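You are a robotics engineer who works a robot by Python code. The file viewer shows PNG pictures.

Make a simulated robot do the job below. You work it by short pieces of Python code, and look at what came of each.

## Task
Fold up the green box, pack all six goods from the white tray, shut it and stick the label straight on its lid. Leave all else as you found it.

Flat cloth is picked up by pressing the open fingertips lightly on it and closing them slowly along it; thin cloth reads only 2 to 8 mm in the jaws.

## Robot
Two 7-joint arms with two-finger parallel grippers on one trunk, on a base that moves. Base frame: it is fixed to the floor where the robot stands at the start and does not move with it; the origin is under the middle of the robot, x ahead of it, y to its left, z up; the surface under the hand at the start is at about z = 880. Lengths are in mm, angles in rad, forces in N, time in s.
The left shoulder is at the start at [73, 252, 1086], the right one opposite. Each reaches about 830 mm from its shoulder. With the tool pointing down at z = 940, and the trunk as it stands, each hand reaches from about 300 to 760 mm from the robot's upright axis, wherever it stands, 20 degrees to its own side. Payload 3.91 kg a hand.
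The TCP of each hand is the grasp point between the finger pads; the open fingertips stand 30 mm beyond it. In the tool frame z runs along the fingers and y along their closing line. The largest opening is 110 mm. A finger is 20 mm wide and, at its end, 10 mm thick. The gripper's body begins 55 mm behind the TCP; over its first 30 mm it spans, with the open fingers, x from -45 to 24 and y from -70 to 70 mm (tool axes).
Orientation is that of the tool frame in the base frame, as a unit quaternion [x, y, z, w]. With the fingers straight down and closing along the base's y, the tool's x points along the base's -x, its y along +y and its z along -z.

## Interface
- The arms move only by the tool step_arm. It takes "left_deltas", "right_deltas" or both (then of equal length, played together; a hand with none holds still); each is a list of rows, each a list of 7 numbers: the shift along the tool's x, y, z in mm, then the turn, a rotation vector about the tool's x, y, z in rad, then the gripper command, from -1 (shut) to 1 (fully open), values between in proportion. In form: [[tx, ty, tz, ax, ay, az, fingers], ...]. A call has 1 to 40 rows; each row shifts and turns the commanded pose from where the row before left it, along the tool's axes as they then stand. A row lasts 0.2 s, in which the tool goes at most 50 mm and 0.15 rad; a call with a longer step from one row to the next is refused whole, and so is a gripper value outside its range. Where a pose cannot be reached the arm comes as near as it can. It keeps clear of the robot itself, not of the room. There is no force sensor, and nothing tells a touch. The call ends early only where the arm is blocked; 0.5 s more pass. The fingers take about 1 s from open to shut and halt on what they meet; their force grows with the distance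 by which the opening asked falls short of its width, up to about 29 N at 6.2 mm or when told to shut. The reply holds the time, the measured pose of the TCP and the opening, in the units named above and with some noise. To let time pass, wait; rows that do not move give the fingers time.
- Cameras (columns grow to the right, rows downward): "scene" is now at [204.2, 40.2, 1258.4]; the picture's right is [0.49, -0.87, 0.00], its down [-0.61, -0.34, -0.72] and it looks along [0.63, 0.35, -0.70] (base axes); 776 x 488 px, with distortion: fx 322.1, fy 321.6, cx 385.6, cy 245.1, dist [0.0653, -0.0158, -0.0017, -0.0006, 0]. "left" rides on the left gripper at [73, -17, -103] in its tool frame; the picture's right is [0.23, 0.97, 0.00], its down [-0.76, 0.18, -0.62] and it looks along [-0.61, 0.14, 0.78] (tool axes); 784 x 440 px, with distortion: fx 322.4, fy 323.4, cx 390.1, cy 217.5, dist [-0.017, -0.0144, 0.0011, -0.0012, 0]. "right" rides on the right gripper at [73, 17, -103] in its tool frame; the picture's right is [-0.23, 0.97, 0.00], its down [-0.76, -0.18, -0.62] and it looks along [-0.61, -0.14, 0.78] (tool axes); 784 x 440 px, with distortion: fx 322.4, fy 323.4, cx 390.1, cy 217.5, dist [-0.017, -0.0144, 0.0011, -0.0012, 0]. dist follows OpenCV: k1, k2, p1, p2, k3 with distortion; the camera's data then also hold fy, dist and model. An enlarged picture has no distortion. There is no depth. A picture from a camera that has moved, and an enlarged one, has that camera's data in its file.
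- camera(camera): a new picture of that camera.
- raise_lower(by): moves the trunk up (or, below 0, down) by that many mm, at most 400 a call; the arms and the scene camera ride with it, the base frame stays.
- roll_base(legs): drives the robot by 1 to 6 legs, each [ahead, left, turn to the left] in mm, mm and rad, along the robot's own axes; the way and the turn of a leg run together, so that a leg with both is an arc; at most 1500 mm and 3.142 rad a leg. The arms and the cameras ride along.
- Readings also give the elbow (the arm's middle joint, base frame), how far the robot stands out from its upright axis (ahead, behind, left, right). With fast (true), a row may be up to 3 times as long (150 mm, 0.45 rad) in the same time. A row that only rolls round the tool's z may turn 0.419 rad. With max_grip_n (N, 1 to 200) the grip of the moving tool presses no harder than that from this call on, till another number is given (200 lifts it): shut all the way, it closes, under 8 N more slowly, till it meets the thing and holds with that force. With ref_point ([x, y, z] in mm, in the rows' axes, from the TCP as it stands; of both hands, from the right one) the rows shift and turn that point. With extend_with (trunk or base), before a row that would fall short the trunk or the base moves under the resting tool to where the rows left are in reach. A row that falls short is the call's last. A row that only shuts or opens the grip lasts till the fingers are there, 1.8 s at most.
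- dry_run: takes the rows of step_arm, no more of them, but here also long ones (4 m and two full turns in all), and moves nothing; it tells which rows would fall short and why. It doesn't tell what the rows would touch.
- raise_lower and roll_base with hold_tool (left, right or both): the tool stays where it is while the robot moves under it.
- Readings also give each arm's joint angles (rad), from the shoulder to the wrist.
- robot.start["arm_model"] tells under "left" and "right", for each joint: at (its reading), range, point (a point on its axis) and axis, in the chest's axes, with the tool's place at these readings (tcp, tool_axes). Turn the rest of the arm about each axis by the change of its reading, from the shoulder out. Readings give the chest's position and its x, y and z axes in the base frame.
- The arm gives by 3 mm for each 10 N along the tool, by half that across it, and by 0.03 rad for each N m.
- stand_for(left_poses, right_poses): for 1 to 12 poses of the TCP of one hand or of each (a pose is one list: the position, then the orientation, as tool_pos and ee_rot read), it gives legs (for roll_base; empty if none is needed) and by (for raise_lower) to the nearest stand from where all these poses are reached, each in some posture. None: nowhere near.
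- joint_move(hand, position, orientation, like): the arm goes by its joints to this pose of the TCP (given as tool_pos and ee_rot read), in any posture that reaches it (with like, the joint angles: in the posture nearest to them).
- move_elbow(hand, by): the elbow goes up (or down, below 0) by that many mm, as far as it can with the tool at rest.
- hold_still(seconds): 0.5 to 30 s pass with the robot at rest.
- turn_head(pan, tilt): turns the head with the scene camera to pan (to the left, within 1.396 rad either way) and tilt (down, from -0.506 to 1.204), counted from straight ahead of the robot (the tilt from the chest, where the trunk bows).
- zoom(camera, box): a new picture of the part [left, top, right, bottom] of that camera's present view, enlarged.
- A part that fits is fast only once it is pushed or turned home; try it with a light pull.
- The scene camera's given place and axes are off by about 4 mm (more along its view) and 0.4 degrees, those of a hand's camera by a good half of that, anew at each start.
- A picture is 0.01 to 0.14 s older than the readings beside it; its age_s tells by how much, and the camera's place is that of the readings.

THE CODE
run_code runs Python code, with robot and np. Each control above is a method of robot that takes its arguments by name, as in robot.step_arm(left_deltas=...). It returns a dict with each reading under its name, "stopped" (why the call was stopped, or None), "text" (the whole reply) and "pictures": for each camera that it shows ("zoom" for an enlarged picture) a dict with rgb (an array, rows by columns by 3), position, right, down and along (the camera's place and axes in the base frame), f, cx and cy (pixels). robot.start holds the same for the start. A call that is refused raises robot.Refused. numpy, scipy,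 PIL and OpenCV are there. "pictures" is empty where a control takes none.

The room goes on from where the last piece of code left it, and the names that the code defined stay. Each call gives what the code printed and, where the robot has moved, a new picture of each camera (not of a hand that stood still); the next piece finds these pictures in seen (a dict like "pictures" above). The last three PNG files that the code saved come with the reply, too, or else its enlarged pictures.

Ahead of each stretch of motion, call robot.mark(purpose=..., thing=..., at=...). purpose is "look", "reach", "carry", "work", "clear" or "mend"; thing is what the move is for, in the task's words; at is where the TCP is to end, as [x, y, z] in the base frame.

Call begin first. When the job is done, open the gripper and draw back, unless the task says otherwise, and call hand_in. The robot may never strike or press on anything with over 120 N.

Request:
begin()

```text
The code runs in /workdir/runs/start0.
clock: 0.0
left_tool_pos: [441.6, 404.5, 1018.4]
left_ee_rot: [0.0, 1.0, 0.0, 0.0]
left_opening: 110.0
left_joint angles: [0.082, 2.026, 0.569, 1.92, 1.976, -1.497, 0.56]
left_elbow: [165.5, 543.4, 1216.6]
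right_tool_pos: [429.0, -45.6, 1108.8]
right_ee_rot: [-0.001, 1.0, 0.0, 0.0]
right_opening: 109.8
right_joint angles: [2.3, 0.283, -1.141, 1.717, -1.292, 2.011, -1.604]
right_elbow: [390.6, -316.8, 1160.6]
trunk travel left (down, up): [-350.0, 164.0]
robot x, y, heading: [-0.6, -1.2, 0.002]
stands out: [492.0, 306.0, 623.0, 387.0]
chest position: [56.7, -0.3, 1097.0]
chest axes: [[0.8595, 0.0, -0.5112], [0.0, 1.0, 0.0], [0.5112, 0.0, 0.8595]]
head pan, tilt: [0.506, 0.773]
at 0 s; pictures: scene, right, left
```

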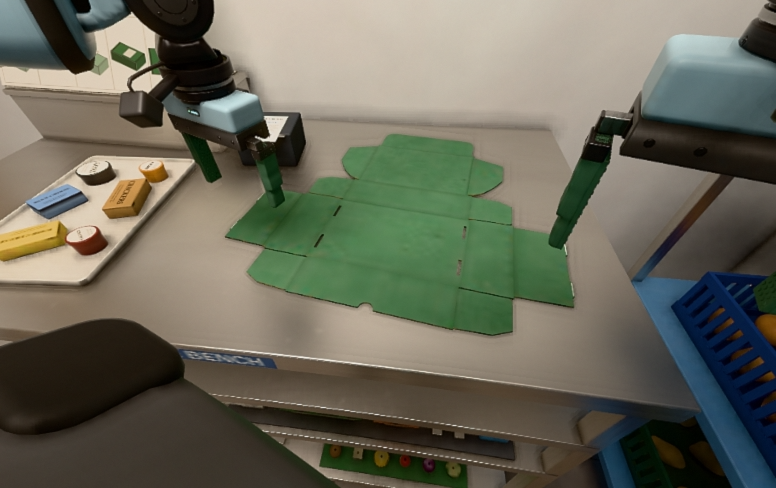

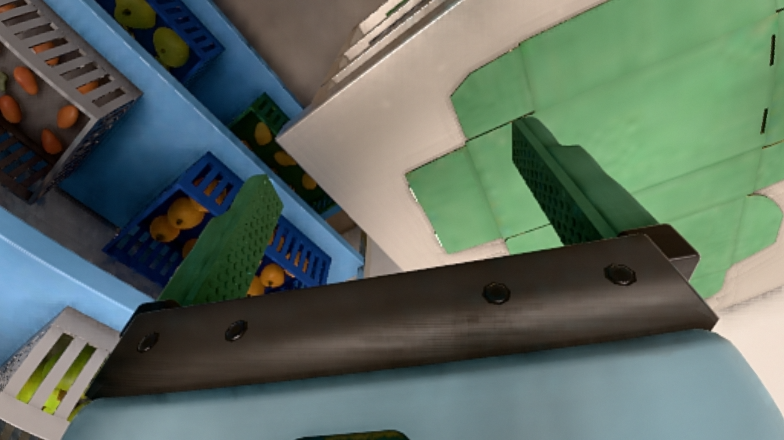

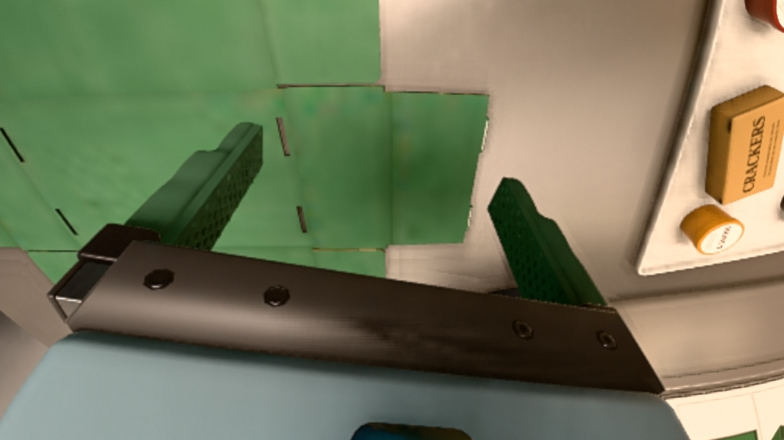

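```python
import numpy as np, cv2
from PIL import Image
print(robot.start.keys())
for k,v in robot.start.items():
    if k not in ('pictures','text'): print(k, v)
p=robot.start['pictures']['scene']
print({k:v for k,v in p.items() if k!='rgb'})
z=robot.zoom(camera='scene', box=[210,110,590,350])
print({k:v for k,v in z['pictures']['zoom'].items() if k!='rgb'}, z['pictures']['zoom']['rgb'].shape)
Image.fromarray(z['pictures']['zoom']['rgb']).save('a.png')
z2=robot.zoom(camera='scene', box=[0,0,320,200])
Image.fromarray(z2['pictures']['zoom']['rgb']).save('b.png')
z3=robot.zoom(camera='scene', box=[0,140,240,300])
Image.fromarray(z3['pictures']['zoom']['rgb']).save('c.png')
```

```text
dict_keys(['stopped', 'text', 'clock', 'left_tool_pos', 'left_ee_rot', 'left_opening', 'left_joint angles', 'left_elbow', 'right_tool_pos', 'right_ee_rot', 'right_opening', 'right_joint angles', 'right_elbow', 'trunk travel left (down, up)', 'robot x, y, heading', 'stands out', 'chest position', 'chest axes', 'head pan, tilt', 'pictures', 'arm_model'])
stopped None
clock 0.0
left_tool_pos [441.6, 404.5, 1018.4]
left_ee_rot [0.0, 1.0, 0.0, 0.0]
left_opening 110.0
left_joint angles [0.082, 2.026, 0.569, 1.92, 1.976, -1.497, 0.56]
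left_elbow [165.5, 543.4, 1216.6]
right_tool_pos [429.0, -45.6, 1108.8]
right_ee_rot [-0.001, 1.0, 0.0, 0.0]
right_opening 109.8
right_joint angles [2.3, 0.283, -1.141, 1.717, -1.292, 2.011, -1.604]
right_elbow [390.6, -316.8, 1160.6]
trunk travel left (down, up) [-350.0, 164.0]
robot x, y, heading [-0.6, -1.2, 0.002]
stands out [492.0, 306.0, 623.0, 387.0]
chest position [56.7, -0.3, 1097.0]
chest axes [[0.8595, 0.0, -0.5112], [0.0, 1.0, 0.0], [0.5112, 0.0, 0.8595]]
head pan, tilt [0.506, 0.773]
arm_model {'left': {'at': [0.08186, 2.02563, 0.5695, 1.91969, 1.97571, -1.49697, 0.56095], 'range': [[-1.15192, 2.96706], [-0.40143, 2.56563], [-2.56563, 2.56563], [0.03491, 2.51327], [-2.86234, 2.86234], [-2.00713, 2.00713], [-3.00197, 3.00197]], 'point': [[20.0, 182.0, 0.0], [20.0, 252.0, 0.0], [16.4, 341.7, 43.7], [32.0, 543.9, 162.3], [114.3, 514.7, 216.5], [273.9, 404.0, 293.5], [302.0, 404.1, 246.3]], 'axis': [[0.0, -1.0, 0.0], [0.9966, 0.0, 0.0818], [0.0359, -0.8984, -0.4378], [0.5993, 0.3699, -0.7099], [-0.7638, 0.5297, -0.3687], [-0.4563, -0.8473, -0.2719], [-0.5115, -0.0002, 0.8593]], 'slides': [False, False, False, False, False, False, False], 'tcp': [371.1, 404.1, 130.3], 'tool_axes': [[-0.8593, -0.0009, -0.5115], [-0.0009, 1.0, -0.0003], [0.5115, 0.0002, -0.8593]]}, 'right': {'at': [2.30087, 0.28344, -1.14232, 1.71793, -1.29137, 2.00992, -1.60326], 'range': [[-1.15192, 2.96706], [-0.40143, 2.56563], [-2.56563, 2.56563], [0.03491, 2.51327], [-2.86234, 2.86234], [-2.00713, 2.00713], [-3.00197, 3.00197]], 'point': [[20.0, -182.0, 0.0], [20.0, -252.0, 0.0], [91.4, -279.9, 63.9], [255.5, -318.9, 227.5], [257.5, -234.4, 286.0], [217.5, -45.4, 365.4], [245.6, -45.4, 318.1]], 'axis': [[0.0, -1.0, 0.0], [0.6669, 0.0, -0.7451], [0.7154, -0.2797, 0.6403], [-0.6932, -0.3989, 0.6002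], [-0.1914, 0.9048, 0.3803], [-0.8591, 0.0329, -0.5107], [0.511, -0.0006, -0.8596]], 'slides': [False, False, False, False, False, False, False], 'tcp': [314.6, -45.5, 202.1], 'tool_axes': [[-0.8596, 0.0003, -0.511], [0.0006, 1.0, -0.0003], [0.511, -0.0006, -0.8596]]}}
{'position': array([ 204.2,   40.2, 1258.4]), 'right': array([ 0.4855, -0.8742,  0.    ]), 'down': array([-0.6103, -0.339 , -0.7159]), 'along': array([ 0.6259,  0.3476, -0.6982]), 'f': 322.1, 'cx': 385.6, 'cy': 245.1, 'fy': 321.6, 'dist': array([ 0.0653, -0.0158, -0.0017, -0.0006,  0.    ]), 'model': 'radial', 'age_s': 0.039}
{'position': array([ 204.2,   40.2, 1258.4]), 'right': array([ 0.4855, -0.8742,  0.    ]), 'down': array([-0.6103, -0.339 , -0.7159]), 'along': array([ 0.6259,  0.3476, -0.6982]), 'f': 659.3, 'cx': 359.6, 'cy': 273.3, 'age_s': 0.039} (487, 776, 3)
at 0 s; pictures: a.png, b.png, c.png
```

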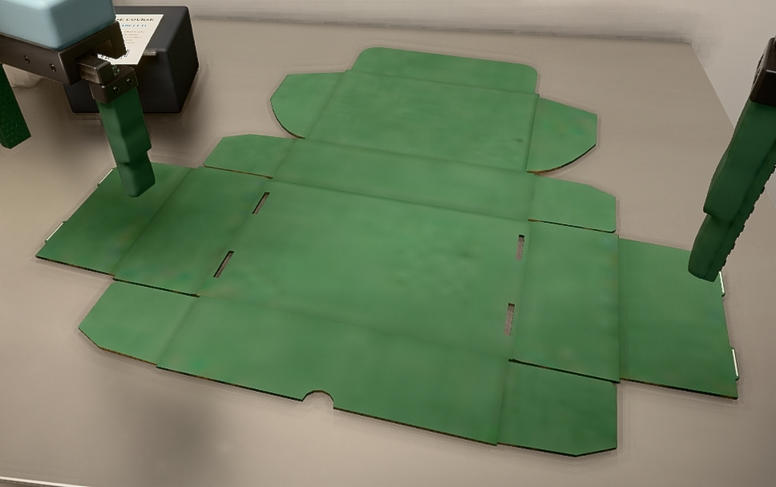

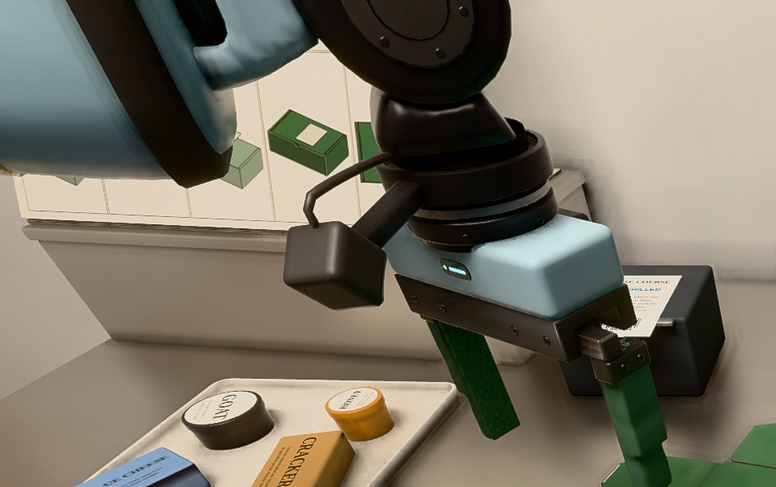

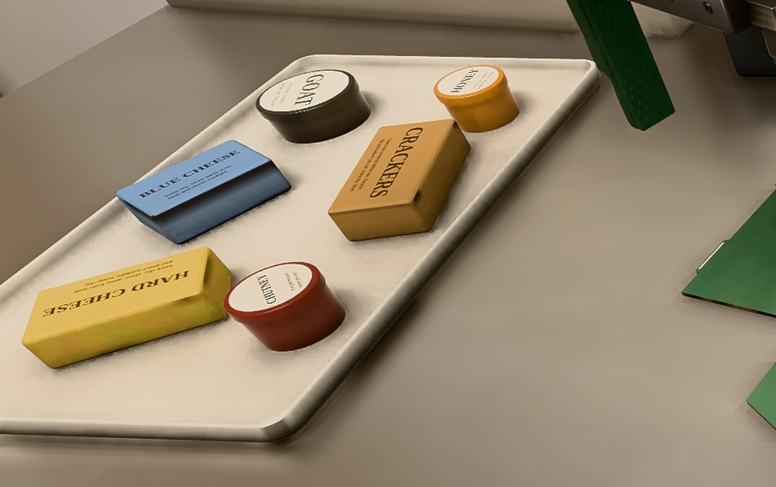

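```python
from scipy.spatial.transform import Rotation as Rot
def camK(p):
    K=np.array([[p['f'],0,p['cx']],[0,p.get('fy',p['f']),p['cy']],[0,0,1.]])
    d=np.array(p.get('dist',np.zeros(5)),float)
    R=np.array([p['right'],p['down'],p['along']],float)
    U,S,Vt=np.linalg.svd(R); R=U@Vt
    return K,d,R,np.array(p['position'],float)
def proj(p,P):
    K,d,R,c=camK(p)
    P=np.asarray(P,float).reshape(-1,3)
    X=(P-c)@R.T
    x=X[:,0]/X[:,2]; y=X[:,1]/X[:,2]
    r2=x*x+y*y
    k=1+d[0]*r2+d[1]*r2*r2+d[4]*r2**3
    xd=x*k+2*d[2]*x*y+d[3]*(r2+2*x*x); yd=y*k+d[2]*(r2+2*y*y)+2*d[3]*x*y
    uv=np.stack([K[0,0]*xd+K[0,2],K[1,1]*yd+K[1,2]],1)
    uv[(X[:,2]<=0)|(r2>3.2)]=-1e4
    return uv
def ray(p,u,v):
    K,d,R,c=camK(p)
    n=cv2.undistortPointsIter(np.array([[[u,v]]],float),K,d,None,None,(3,50,1e-9))[0,0]
    r=R.T@np.array([n[0],n[1],1.]); return c,r/np.linalg.norm(r)
def onz(p,u,v,z):
    c,r=ray(p,u,v); return c+r*(z-c[2])/r[2]
def tri(*obs):
    A=np.zeros((3,3));b=np.zeros(3);rs=[]
    for p,u,v in obs:
        c,r=ray(p,u,v);M=np.eye(3)-np.outer(r,r);A+=M;b+=M@c;rs.append((c,M))
    X=np.linalg.solve(A,b)
    return X,[round(float(np.linalg.norm(M@(X-c))),1) for c,M in rs]
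def topview(p,z,x0,x1,y0,y1,s=1.5,grid=50):
    # image up = +x, left = +y
    H=int((x1-x0)*s);W=int((y1-y0)*s)
    xs=x1-(np.arange(H)+.5)/s; ys=y1-(np.arange(W)+.5)/s
    X,Y=np.meshgrid(xs,ys,indexing='ij')
    uv=proj(p,np.stack([X.ravel(),Y.ravel(),np.full(X.size,z)],1)).astype(np.float32)
    im=cv2.remap(p['rgb'],uv[:,0].reshape(H,W),uv[:,1].reshape(H,W),cv2.INTER_CUBIC)
    im=np.ascontiguousarray(im)
    if grid:
        for x in range(int(np.ceil(x0/grid))*grid,int(x1),grid):
            r=int((x1-x)*s); cv2.line(im,(0,r),(8,r),(255,255,0),1); cv2.putText(im,str(x),(10,r+4),0,.4,(255,255,0),1)
            for y in range(int(np.ceil(y0/grid))*grid,int(y1),grid):
                cv2.drawMarker(im,(int((y1-y)*s),r),(255,255,0),cv2.MARKER_CROSS,5,1)
        for y in range(int(np.ceil(y0/grid))*grid,int(y1),grid):
            c=int((y1-y)*s); cv2.putText(im,str(y),(c-12,12),0,.4,(255,255,0),1)
    return im
def save(im,n): Image.fromarray(im).save(n)
S0=robot.start['pictures']
Z0=z['pictures']['zoom']
save(topview(Z0,882,280,860,-80,580,1.5),'a.png')
save(topview(S0['left'],882,280,860,-80,780,1.2),'b.png')
save(topview(S0['right'],882,280,860,-80,580,1.5),'c.png')
```

```text
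at 0 s; pictures: a.png, b.png, c.png
```

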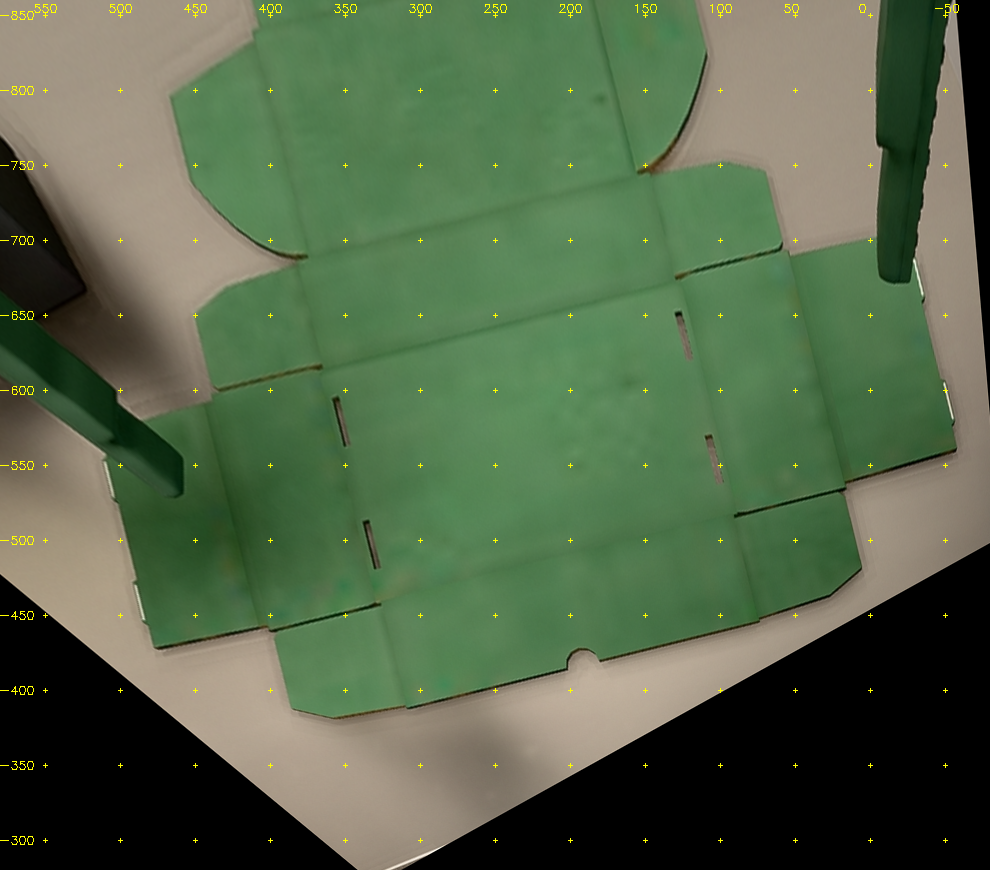

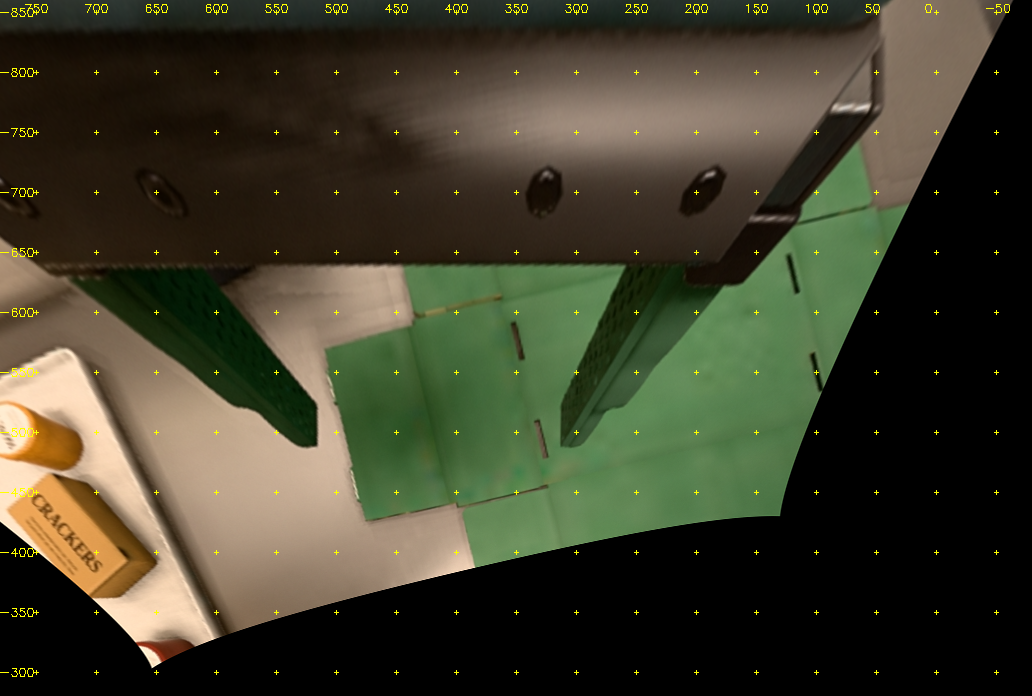

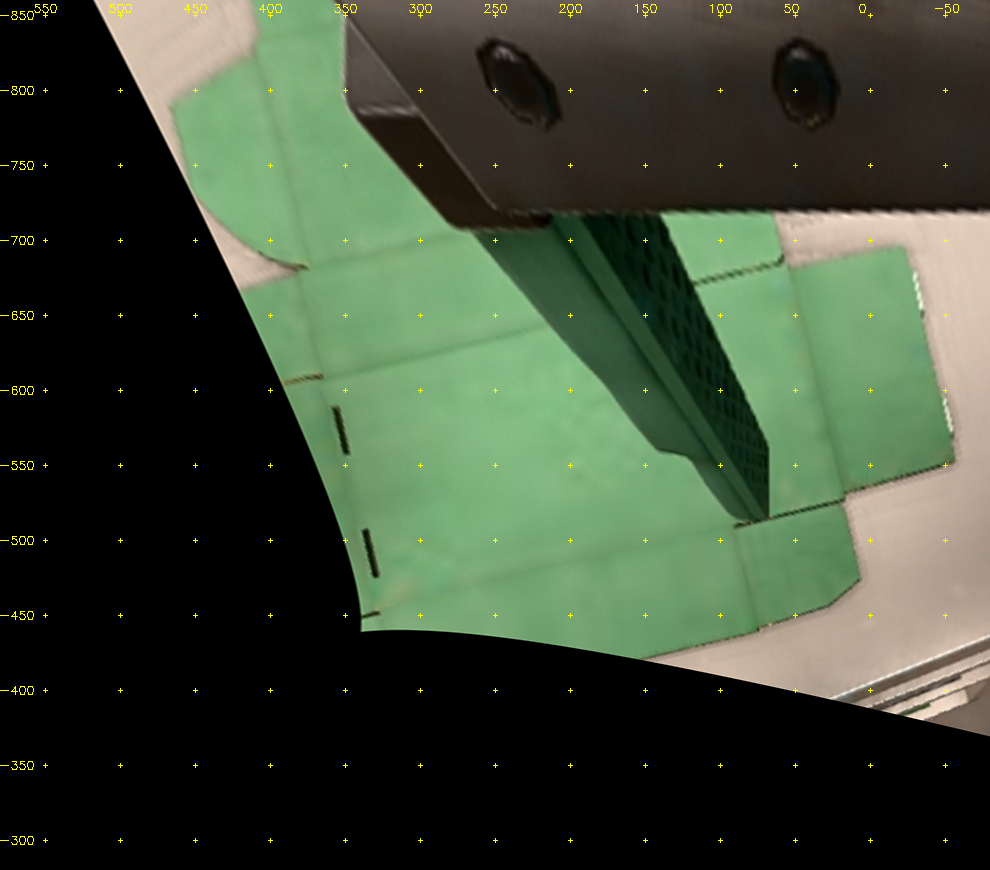

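```python
def zm(cam,box,name=None):
    r=robot.zoom(camera=cam,box=[int(b) for b in box])['pictures']['zoom']
    if name: save(r['rgb'],name)
    return r
za=zm('scene',[440,220,590,345],'a.png')
zb=zm('scene',[215,180,375,320],'b.png')
zc=zm('left',[250,60,520,270],'c.png')
```

```text
at 0 s; pictures: a.png, b.png, c.png
```

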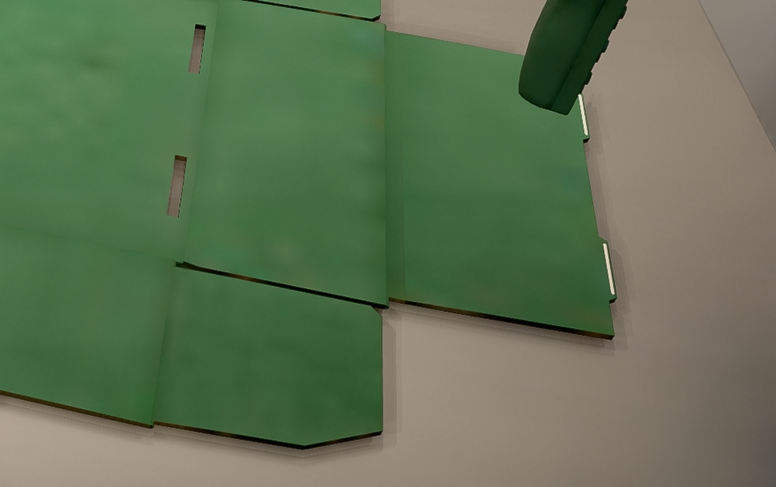

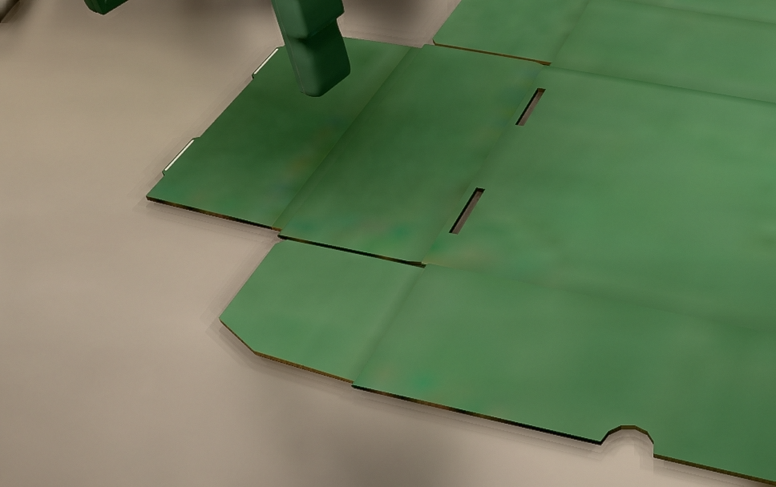

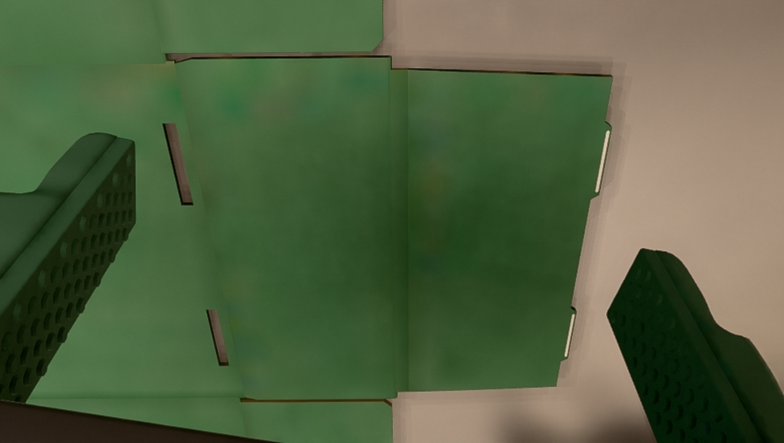

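```python
zd=zm('scene',[325,115,525,235],'a.png')
ze=zm('scene',[225,95,325,175],'b.png')
zf=zm('scene',[0,20,180,120],'c.png')
```

```text
at 0 s; pictures: a.png, b.png, c.png
```

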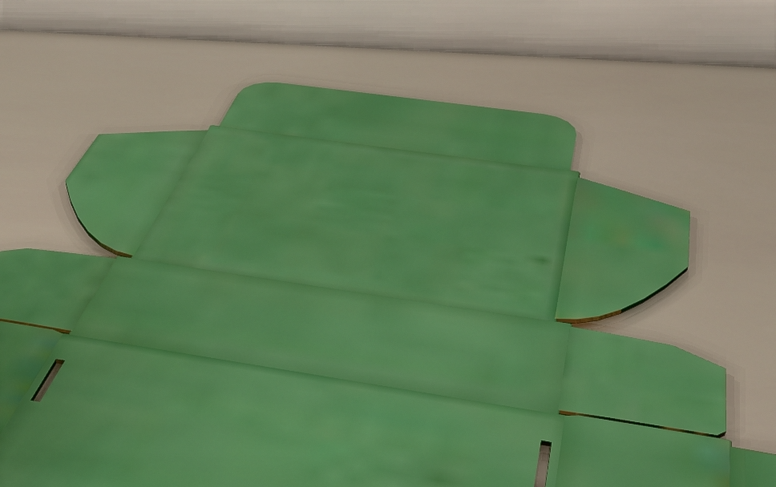

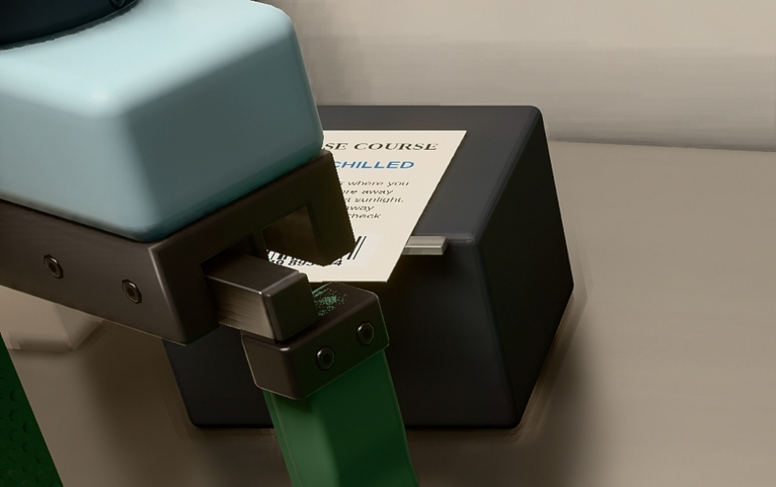

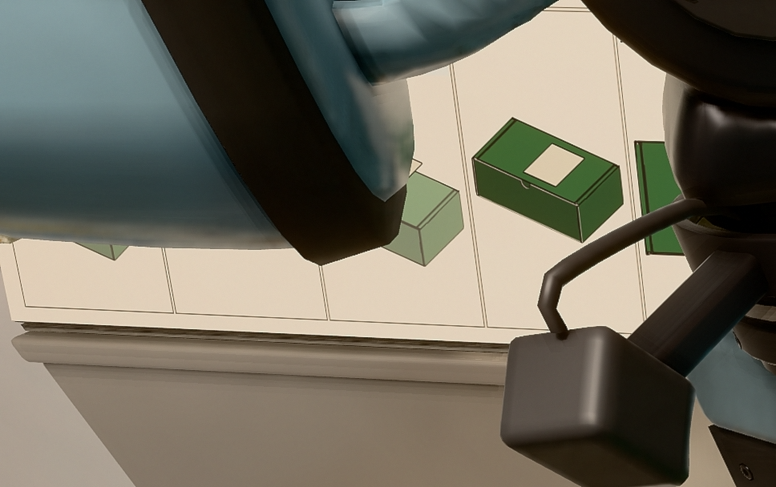

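```python
save(topview(S0['scene'],880,100,1150,-250,1100,0.8,100),'a.png')
# triangulate few points: zb(scene) & zc(left)
pts={'innerL front corner':((147,197),(611,76)),'slotL front near-out':((450,232),(175,124)),'slotL back far-in':((545,89),(218,365)),'outerL front corner':((278,236),(391,57)),'innerL back corner':None}
for k,v in pts.items():
    if v: print(k,tri((zb,*v[0]),(zc,*v[1])))
zr=zm('right',[380,20,620,270],'b.png')
zr2=zm('right',[640,0,784,180],'c.png')
```

```text
innerL front corner (array([426.56998958, 474.84567563, 882.72211631]), [0.7, 0.7])
slotL front near-out (array([478.29491757, 328.04042701, 883.70873161]), [0.9, 0.9])
slotL back far-in (array([590.80395355, 350.75138151, 885.0152934 ]), [0.8, 0.8])
outerL front corner (array([437.8598489 , 399.13182104, 882.25714022]), [0.6, 0.6])
at 0 s; pictures: a.png, b.png, c.png
```

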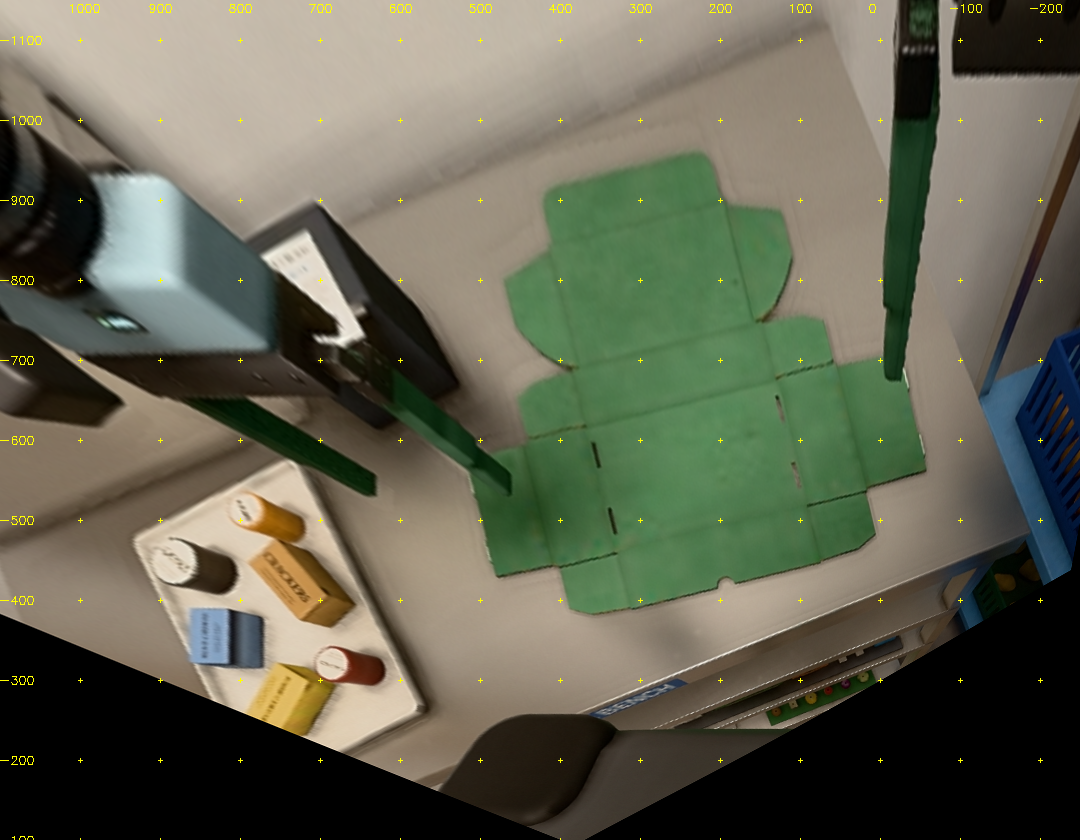

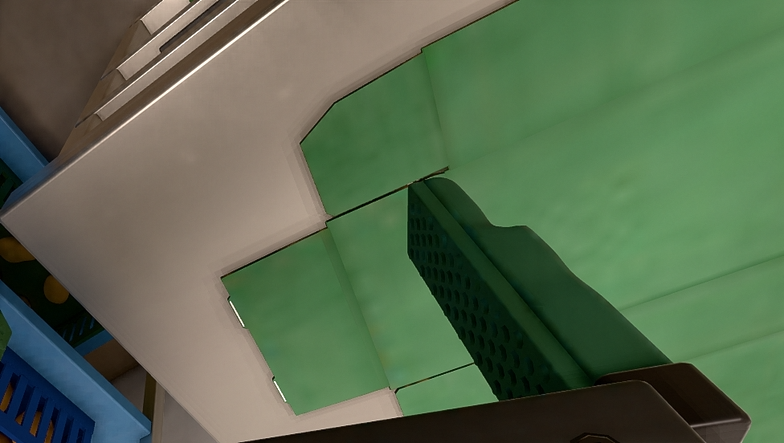

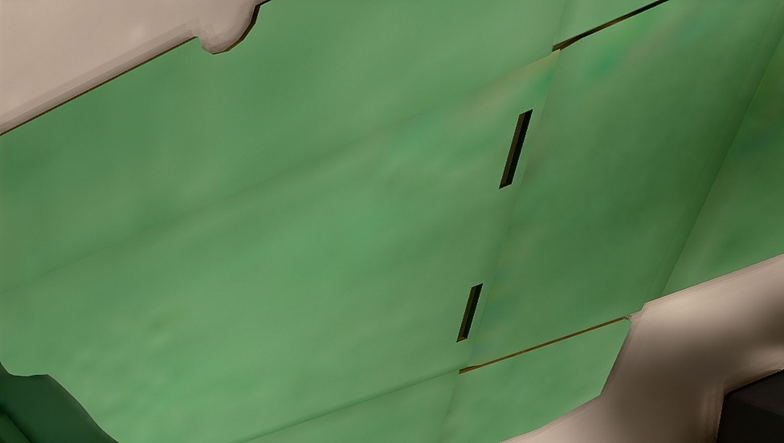

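```python
def planeview(p,O,ea,eb,a0,a1,b0,b1,s=2,grid=20,lab=40):
    # image up=+ea, left=+eb
    H=int((a1-a0)*s);W=int((b1-b0)*s)
    A=a1-(np.arange(H)+.5)/s; B=b1-(np.arange(W)+.5)/s
    AA,BB=np.meshgrid(A,B,indexing='ij')
    P=np.asarray(O,float)+AA.reshape(-1,1)*np.asarray(ea)+BB.reshape(-1,1)*np.asarray(eb)
    uv=proj(p,P).astype(np.float32)
    im=np.ascontiguousarray(cv2.remap(p['rgb'],uv[:,0].reshape(H,W),uv[:,1].reshape(H,W),cv2.INTER_CUBIC))
    if grid:
        for a in range(int(np.ceil(a0/grid))*grid,int(a1),grid):
            r=int((a1-a)*s)
            if a%lab==0: cv2.putText(im,str(a),(2,r+4),0,.4,(255,255,0),1)
            for b in range(int(np.ceil(b0/grid))*grid,int(b1),grid):
                cv2.drawMarker(im,(int((b1-b)*s),r),(255,255,0),cv2.MARKER_CROSS,3,1)
        for b in range(int(np.ceil(b0/lab))*lab,int(b1),lab):
            cv2.putText(im,str(b),(int((b1-b)*s)-12,12),0,.4,(255,255,0),1)
    return im
def axes(th): return np.array([np.cos(th),np.sin(th),0]),np.array([-np.sin(th),np.cos(th),0])
TH=np.radians(13.6); U,V=axes(TH); O=np.array([563,226,883.])
save(planeview(Z0,O,U,V,-180,400,-300,300,2),'a.png')
save(planeview(zc,O,U,V,-120,120,80,300,4),'b.png')
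save(planeview(zr,O,U,V,-180,120,-300,0,3),'c.png')
```

```text
at 0 s; pictures: a.png, b.png, c.png
```

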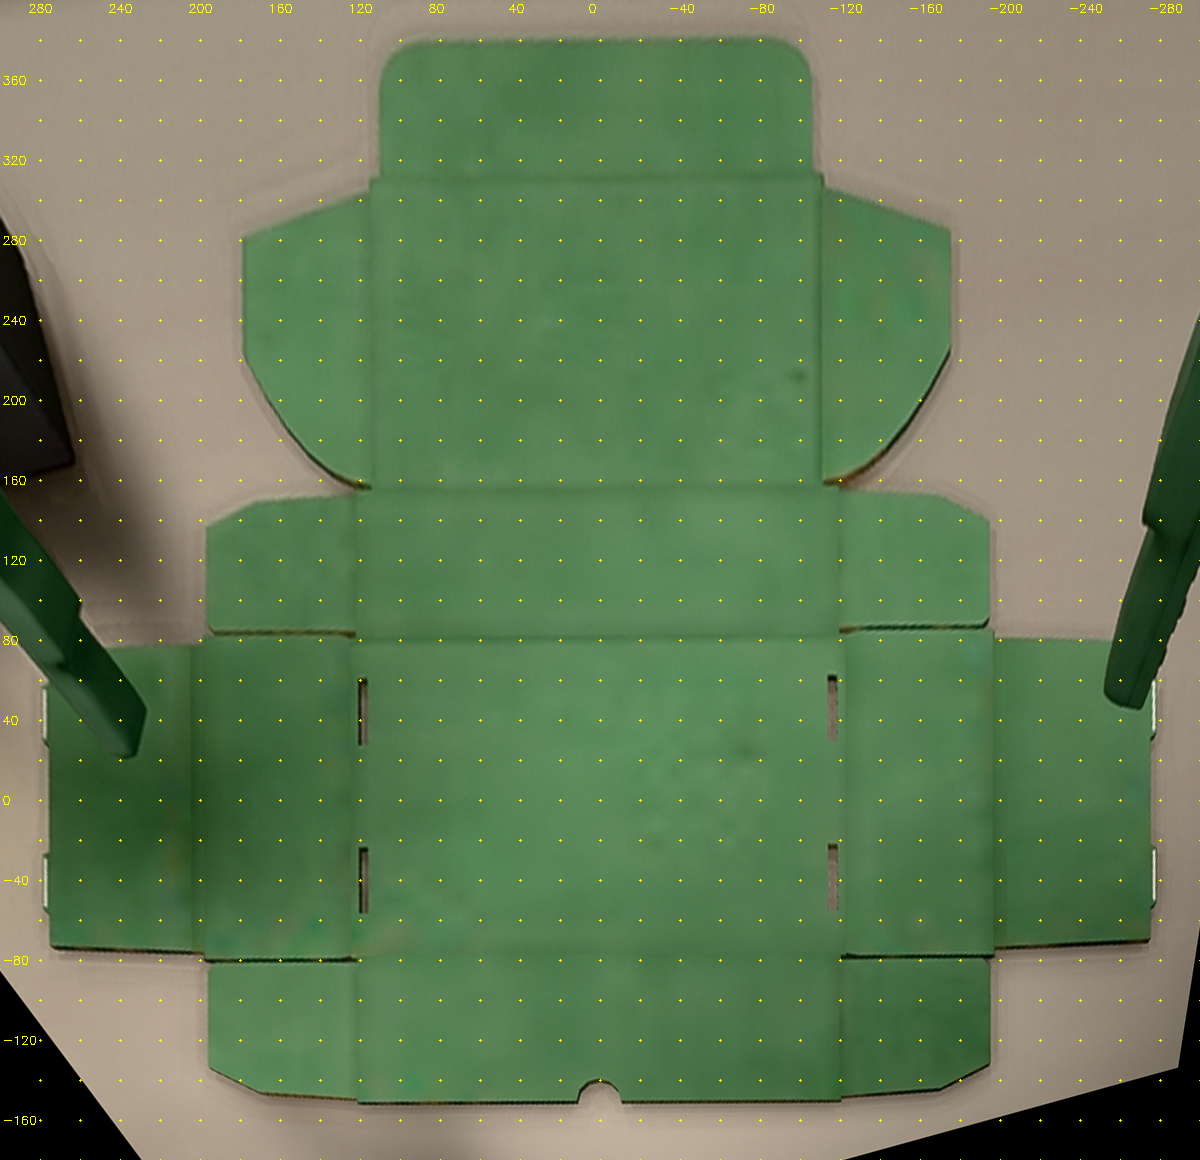

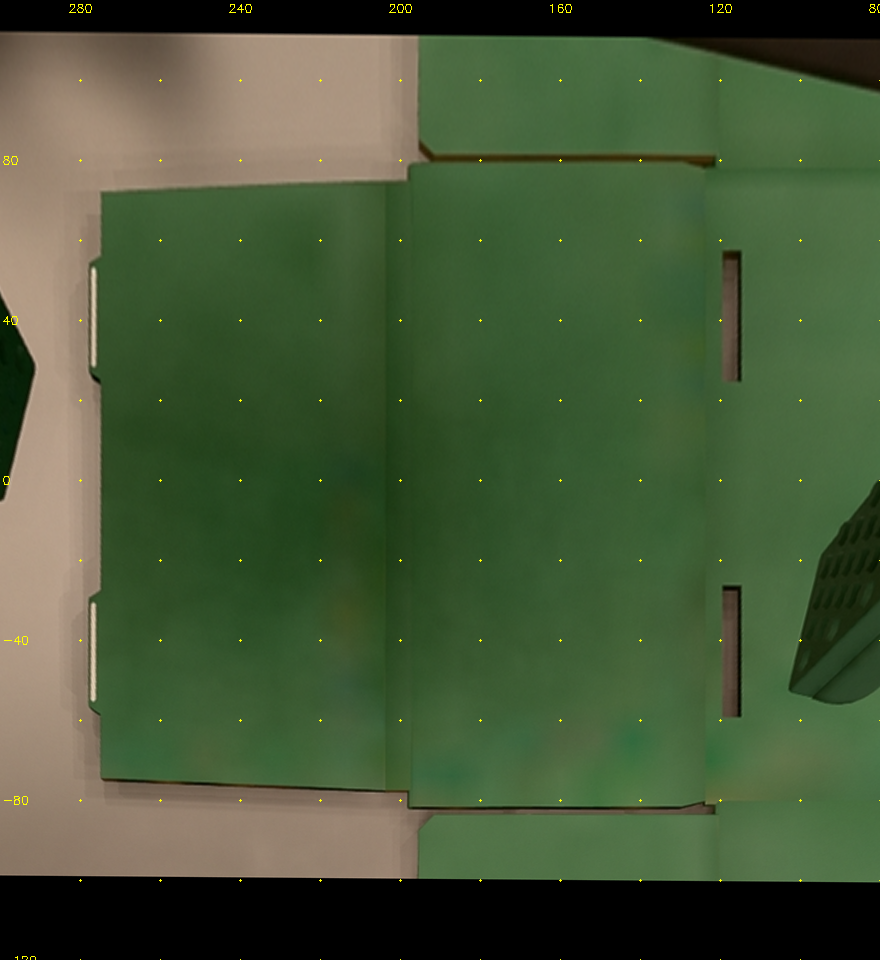

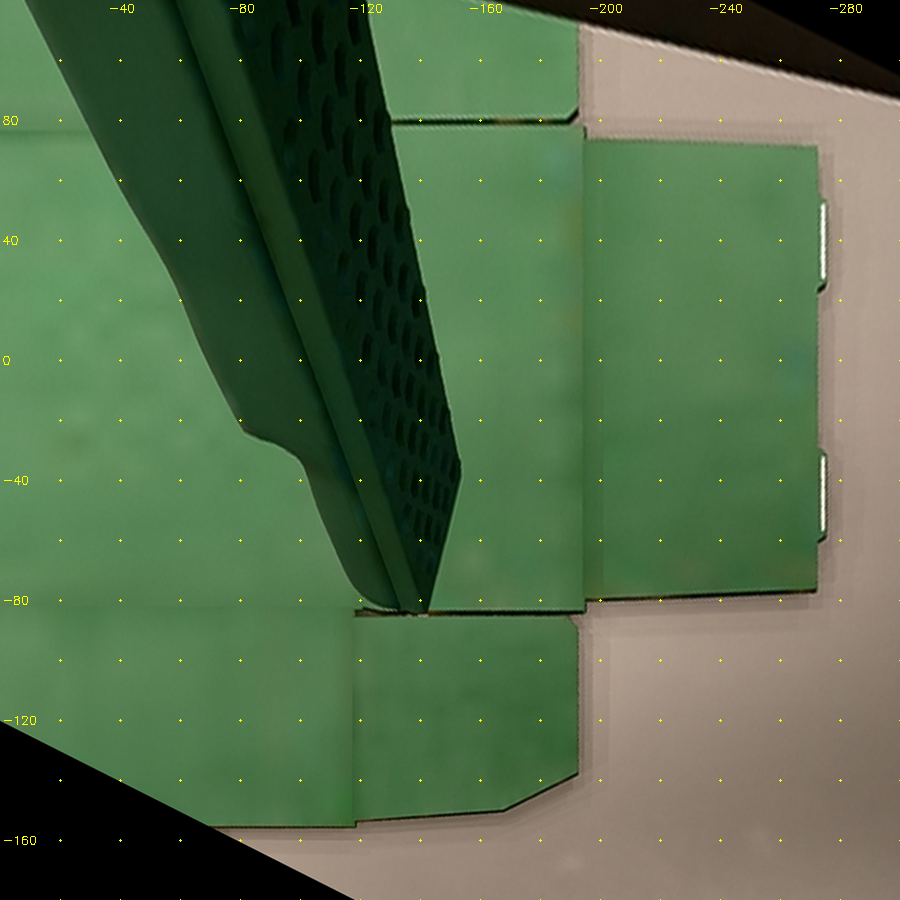

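```python
print('post foot',tri((S0['scene'],636,280),(S0['right'],357,268)))
print('table corner',tri((S0['scene'],698,409),(S0['right'],278,135)))
print('crate corner',tri((S0['scene'],708,273),(S0['right'],330,260)))
zr3=zm('right',[0,0,392,440],'a.png')
zs3=zm('scene',[560,130,776,488],'b.png')
zl3=zm('left',[600,280,784,440],'c.png')
```

```text
post foot (array([ 958.62562004, -250.94600817,  626.88838888]), [7.7, 7.7])
table corner (array([ 462.51137981, -167.70687276,  910.50662052]), [0.1, 0.1])
crate corner (array([ 552.20250016, -132.09496861, 1004.68678953]), [1.2, 1.2])
at 0 s; pictures: a.png, b.png, c.png
```

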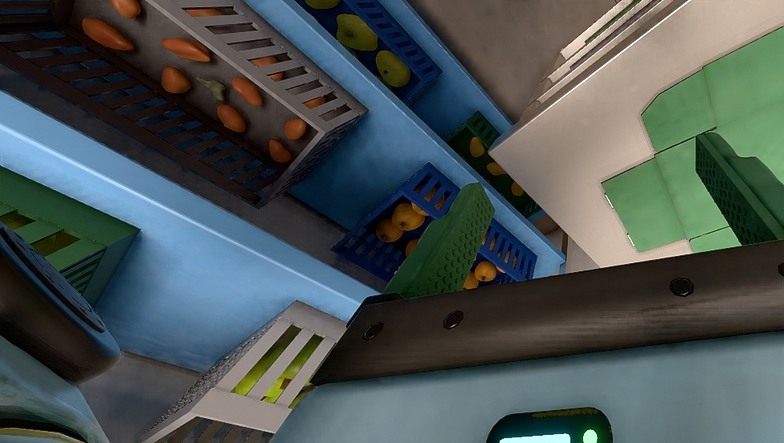

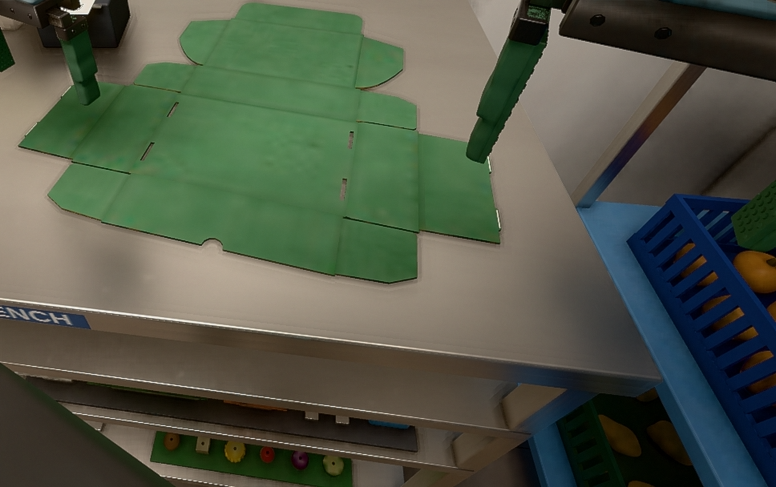

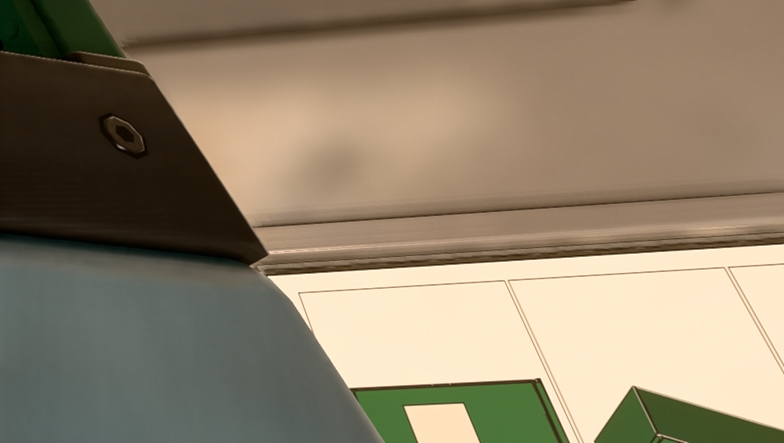

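```python
nT,lT=axes(np.radians(22.5))
def latline(p,u,v):
    c,r=ray(p,u,v); return (c@lT,c[2]),(r@lT/-r[2])
for nm,p,uv in [('scene mid edge',zs3,(578,210)),('scene mid edge',zs3,(720,470)),('right mid edge',zr3,(560,258)),('right mid edge',zr3,(283,10)),('right top edge',zr3,(20,105)),('right top edge',zr3,(370,295)),('right low edge',zr3,(505,125))]:
    print(nm,latline(p,*uv))
AM=robot.start['arm_model']
def fk_chest(h,q):
    m=AM[h]; R=np.eye(3); t=np.zeros(3); pts=[]
    for i in range(7):
        a=np.array(m['axis'][i]);a/=np.linalg.norm(a); p=np.array(m['point'][i])
        pts.append(R@p+t)
        Ri=Rot.from_rotvec(a*(q[i]-m['at'][i])).as_matrix()
        t=t+R@(p-Ri@p); R=R@Ri
    return R@np.array(m['tcp'])+t, R@np.array(m['tool_axes']).T, np.array(pts)
def fk(h,q,st):
    C=np.array(st['chest axes']).T; c=np.array(st['chest position'])
    p,R,pts=fk_chest(h,q); return C@p+c, C@R, pts@C.T+c
for h in('left','right'):
    p,R,pts=fk(h,robot.start[h+'_joint angles'],robot.start); print(p.round(1),'\n',R.round(3),'\n',pts.round(0))
```

```text
scene mid edge ((np.float64(-41.00399968199759), np.float64(1258.4)), np.float64(-0.8558744526816296))
scene mid edge ((np.float64(-41.00399968199759), np.float64(1258.4)), np.float64(-0.8604418144537298))
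right mid edge ((np.float64(-162.7506445050459), np.float64(1211.6)), np.float64(-0.7215584780887639))
right mid edge ((np.float64(-162.7506445050459), np.float64(1211.6)), np.float64(-0.7212798927206591))
right top edge ((np.float64(-162.7506445050459), np.float64(1211.6)), np.float64(-1.7425258268217598))
right top edge ((np.float64(-162.7506445050459), np.float64(1211.6)), np.float64(-1.7987705352694012))
right low edge ((np.float64(-162.7506445050459), np.float64(1211.6)), np.float64(-0.45037743717253637))
[ 442.1  403.7 1019.2] 
 [[-1.  0. -0.]
 [ 0.  1.  0.]
 [ 0.  0. -1.]] 
 [[  74.  182. 1087.]
 [  74.  252. 1087.]
 [  93.  341. 1126.]
 [ 167.  544. 1220.]
 [ 266.  514. 1225.]
 [ 442.  404. 1209.]
 [ 442.  404. 1154.]]
[ 430.6  -45.8 1110. ] 
 [[-1.     0.    -0.001]
 [-0.     1.    -0.   ]
 [ 0.001 -0.    -1.   ]] 
 [[  74. -182. 1087.]
 [  74. -252. 1087.]
 [ 168. -280. 1105.]
 [ 393. -319. 1162.]
 [ 424. -235. 1211.]
 [ 431.  -46. 1300.]
 [ 431.  -46. 1245.]]
at 0 s; pictures: none, as the robot has not moved
```

```python
from scipy.spatial.transform import Slerp
R0=np.diag([-1.,1,-1]); EZ=np.array([0,0,1.])
def Rx(d): return Rot.from_euler('x',d,degrees=True).as_matrix()
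def Ry(d): return Rot.from_euler('y',d,degrees=True).as_matrix()
def Rz(d): return Rot.from_euler('z',d,degrees=True).as_matrix()
class Frame:
    def __init__(s,O,deg): s.O=np.array(O,float); s.deg=deg; s.R=Rz(deg); s.U=s.R[:,0]; s.V=s.R[:,1]
    def w(s,p): return s.O+np.asarray(p,float)@s.R.T
    def l(s,P): return (np.asarray(P,float)-s.O)@s.R
ST=robot.start
CMD={}
def meas(h,st=None):
    st=st or ST
    return np.array(st[h+'_tool_pos'],float),Rot.from_quat(st[h+'_ee_rot']).as_matrix()
def resync(hs=('left','right')):
    for h in hs:
        p,R=meas(h); CMD[h]=[p,R,CMD[h][2] if h in CMD else 110.]
resync()
def g2c(o): return float(np.clip(o/55.-1,-1,1))
def interp(start,wps):
    # wps: (p,R,opening,nrows); linear between them
    out=[];p0,Ra,g0=start
    for p,R,g,n in wps:
        p=np.array(p,float)
        rv=Rot.from_matrix(Ra.T@R).as_rotvec()
        n=max(n,int(np.ceil(np.linalg.norm(p-p0)/48)),int(np.ceil(np.linalg.norm(rv)/0.145)),1)
        for k in range(1,n+1):
            f=k/n; out.append((p0+(p-p0)*f,Ra@Rot.from_rotvec(rv*f).as_matrix(),g0+(g-g0)*f))
        p0,Ra,g0=p,R,g
    return out
def torows(start,poses):
    p0,Ra,_=start;rows=[]
    for p,R,g in poses:
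        rows.append([*map(float,Ra.T@(p-p0)),*map(float,Rot.from_matrix(Ra.T@R).as_rotvec()),g2c(g)]); p0,Ra=p,R
    return rows
def report(F=None):
    for h in('left','right'):
        p,R=meas(h); e=p-CMD[h][0]; er=Rot.from_matrix(R@CMD[h][1].T).as_rotvec()
        if F: print(h,'box',F.l(p).round(1),'err',(e@F.R).round(1),'rot',np.degrees(er@F.R).round(1),'open',ST[h+'_opening'],'q',ST[h+'_joint angles'],'elb',ST[h+'_elbow'])
        else: print(h,p,'err',e.round(1),'rot',np.degrees(er).round(1),'open',ST[h+'_opening'],'q',ST[h+'_joint angles'],'elb',ST[h+'_elbow'])
def plan(left=None,right=None):
    P={h:interp(CMD[h],w) for h,w in(('left',left),('right',right)) if w}
    n=max(len(v) for v in P.values())
    for h in P: P[h]+= [P[h][-1]]*(n-len(P[h]))
    return P,n
def dry(left=None,right=None):
    P,n=plan(left,right)
    if n>40:
        idx=np.unique(np.linspace(0,n-1,40).round().astype(int)); P={h:[v[i] for i in idx] for h,v in P.items()}
    r=robot.dry_run(**{h+'_deltas':torows(CMD[h],v) for h,v in P.items()}); print('rows',n,'|',r['text']); return r
def go(left=None,right=None,**kw):
    global ST
    P,n=plan(left,right)
    for i in range(0,n,40):
        r=robot.step_arm(**{h+'_deltas':torows(CMD[h],v[i:i+40]) for h,v in P.items()},**kw)
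        ST=r
        for h,v in P.items(): CMD[h]=list(v[i:i+40][-1])
        if r['stopped']:
            print('STOPPED',r['stopped'],r['text']); resync(P.keys()); return False
    return True
def mark(pu,th,at): robot.mark(purpose=pu,thing=th,at=[float(x) for x in at])
B=Frame([561,226.5,883],13.6)
def leg_to(x,y,th):
    x0,y0,t0=ST['robot x, y, heading']; d=Rz(-np.degrees(t0))[:2,:2]@np.array([x-x0,y-y0]); a=th-t0
    M=np.eye(2) if abs(a)<1e-4 else np.array([[np.sin(a)/a,-(1-np.cos(a))/a],[(1-np.cos(a))/a,np.sin(a)/a]])
    return [*map(float,np.linalg.solve(M,d)),float(a)]
tgt=B.w([-598,0,0]); print(tgt, tgt@nT)
mark('reach','green box',B.w([40,-55,28]))
ST=robot.roll_base(legs=[leg_to(tgt[0],tgt[1],np.radians(13.6))]); print(ST['text']); resync()
```

```text
[-20.23267835  85.88501636 883.        ] 14.174215439430048
clock: 1.8
left_tool_pos: [316.4, 581.1, 1018.6]
left_ee_rot: [-0.118, 0.993, 0.0, 0.0]
left_opening: 110.0
left_joint angles: [0.082, 2.026, 0.569, 1.92, 1.976, -1.497, 0.56]
left_elbow: [16.4, 654.9, 1218.8]
right_tool_pos: [408.6, 142.6, 1107.8]
right_ee_rot: [-0.115, 0.993, 0.0, 0.0]
right_opening: 109.8
right_joint angles: [2.3, 0.283, -1.141, 1.717, -1.292, 2.011, -1.604]
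right_elbow: [432.8, -133.5, 1159.7]
trunk travel left (down, up): [-350.0, 164.0]
robot x, y, heading: [-18.5, 86.3, 0.233]
stands out: [492.0, 306.0, 623.0, 387.0]
chest position: [35.1, 101.0, 1096.6]
chest axes: [[0.8365, 0.1979, -0.5111], [-0.2305, 0.9731, -0.0005], [0.4972, 0.1182, 0.8595]]
head pan, tilt: [0.508, 0.773]
at 2 s; pictures: scene, right, left
```

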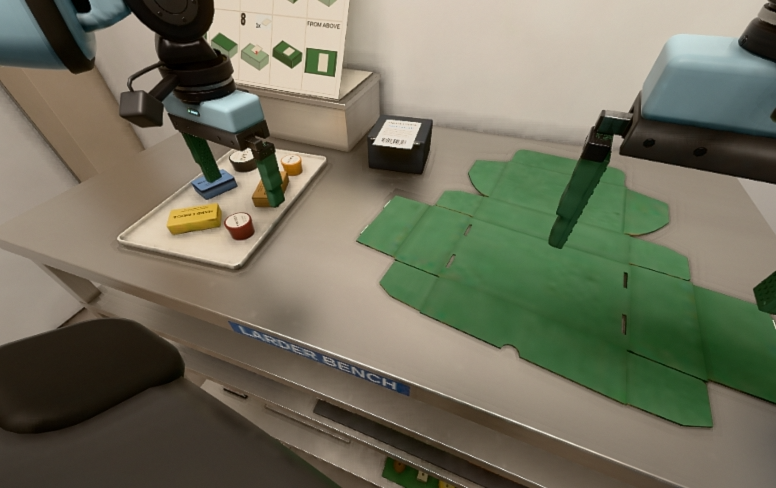

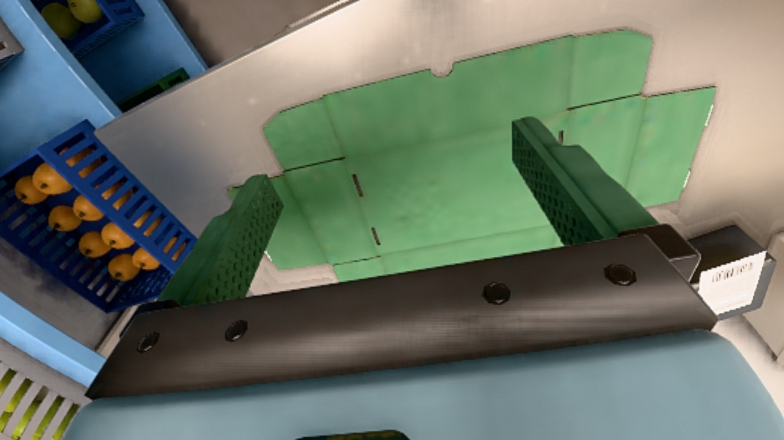

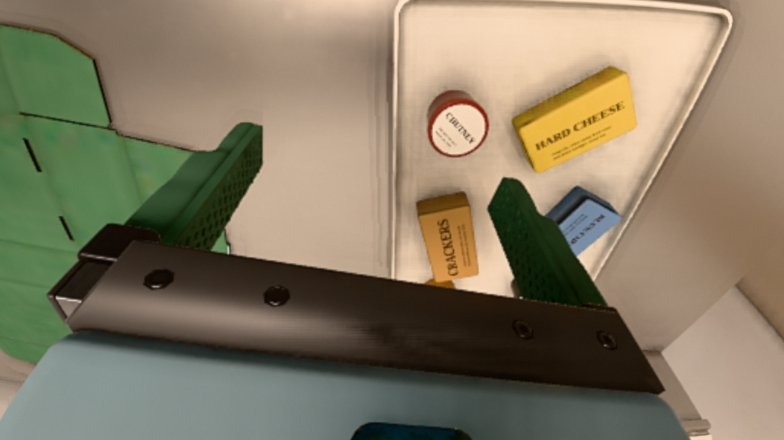

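```python
S1=dict(seen)
zp1=zm('scene',[190,0,360,107],'a.png')
zlab1=zm('scene',[345,105,455,180],'b.png')
zg1=zm('left',[390,40,690,300],'c.png')
zg1s=zm('scene',[130,130,340,270])
zlab1r=zm('right',[680,215,784,330])
zbx1=zm('right',[220,10,730,300])
```

```text
at 2 s; pictures: a.png, b.png, c.png
```

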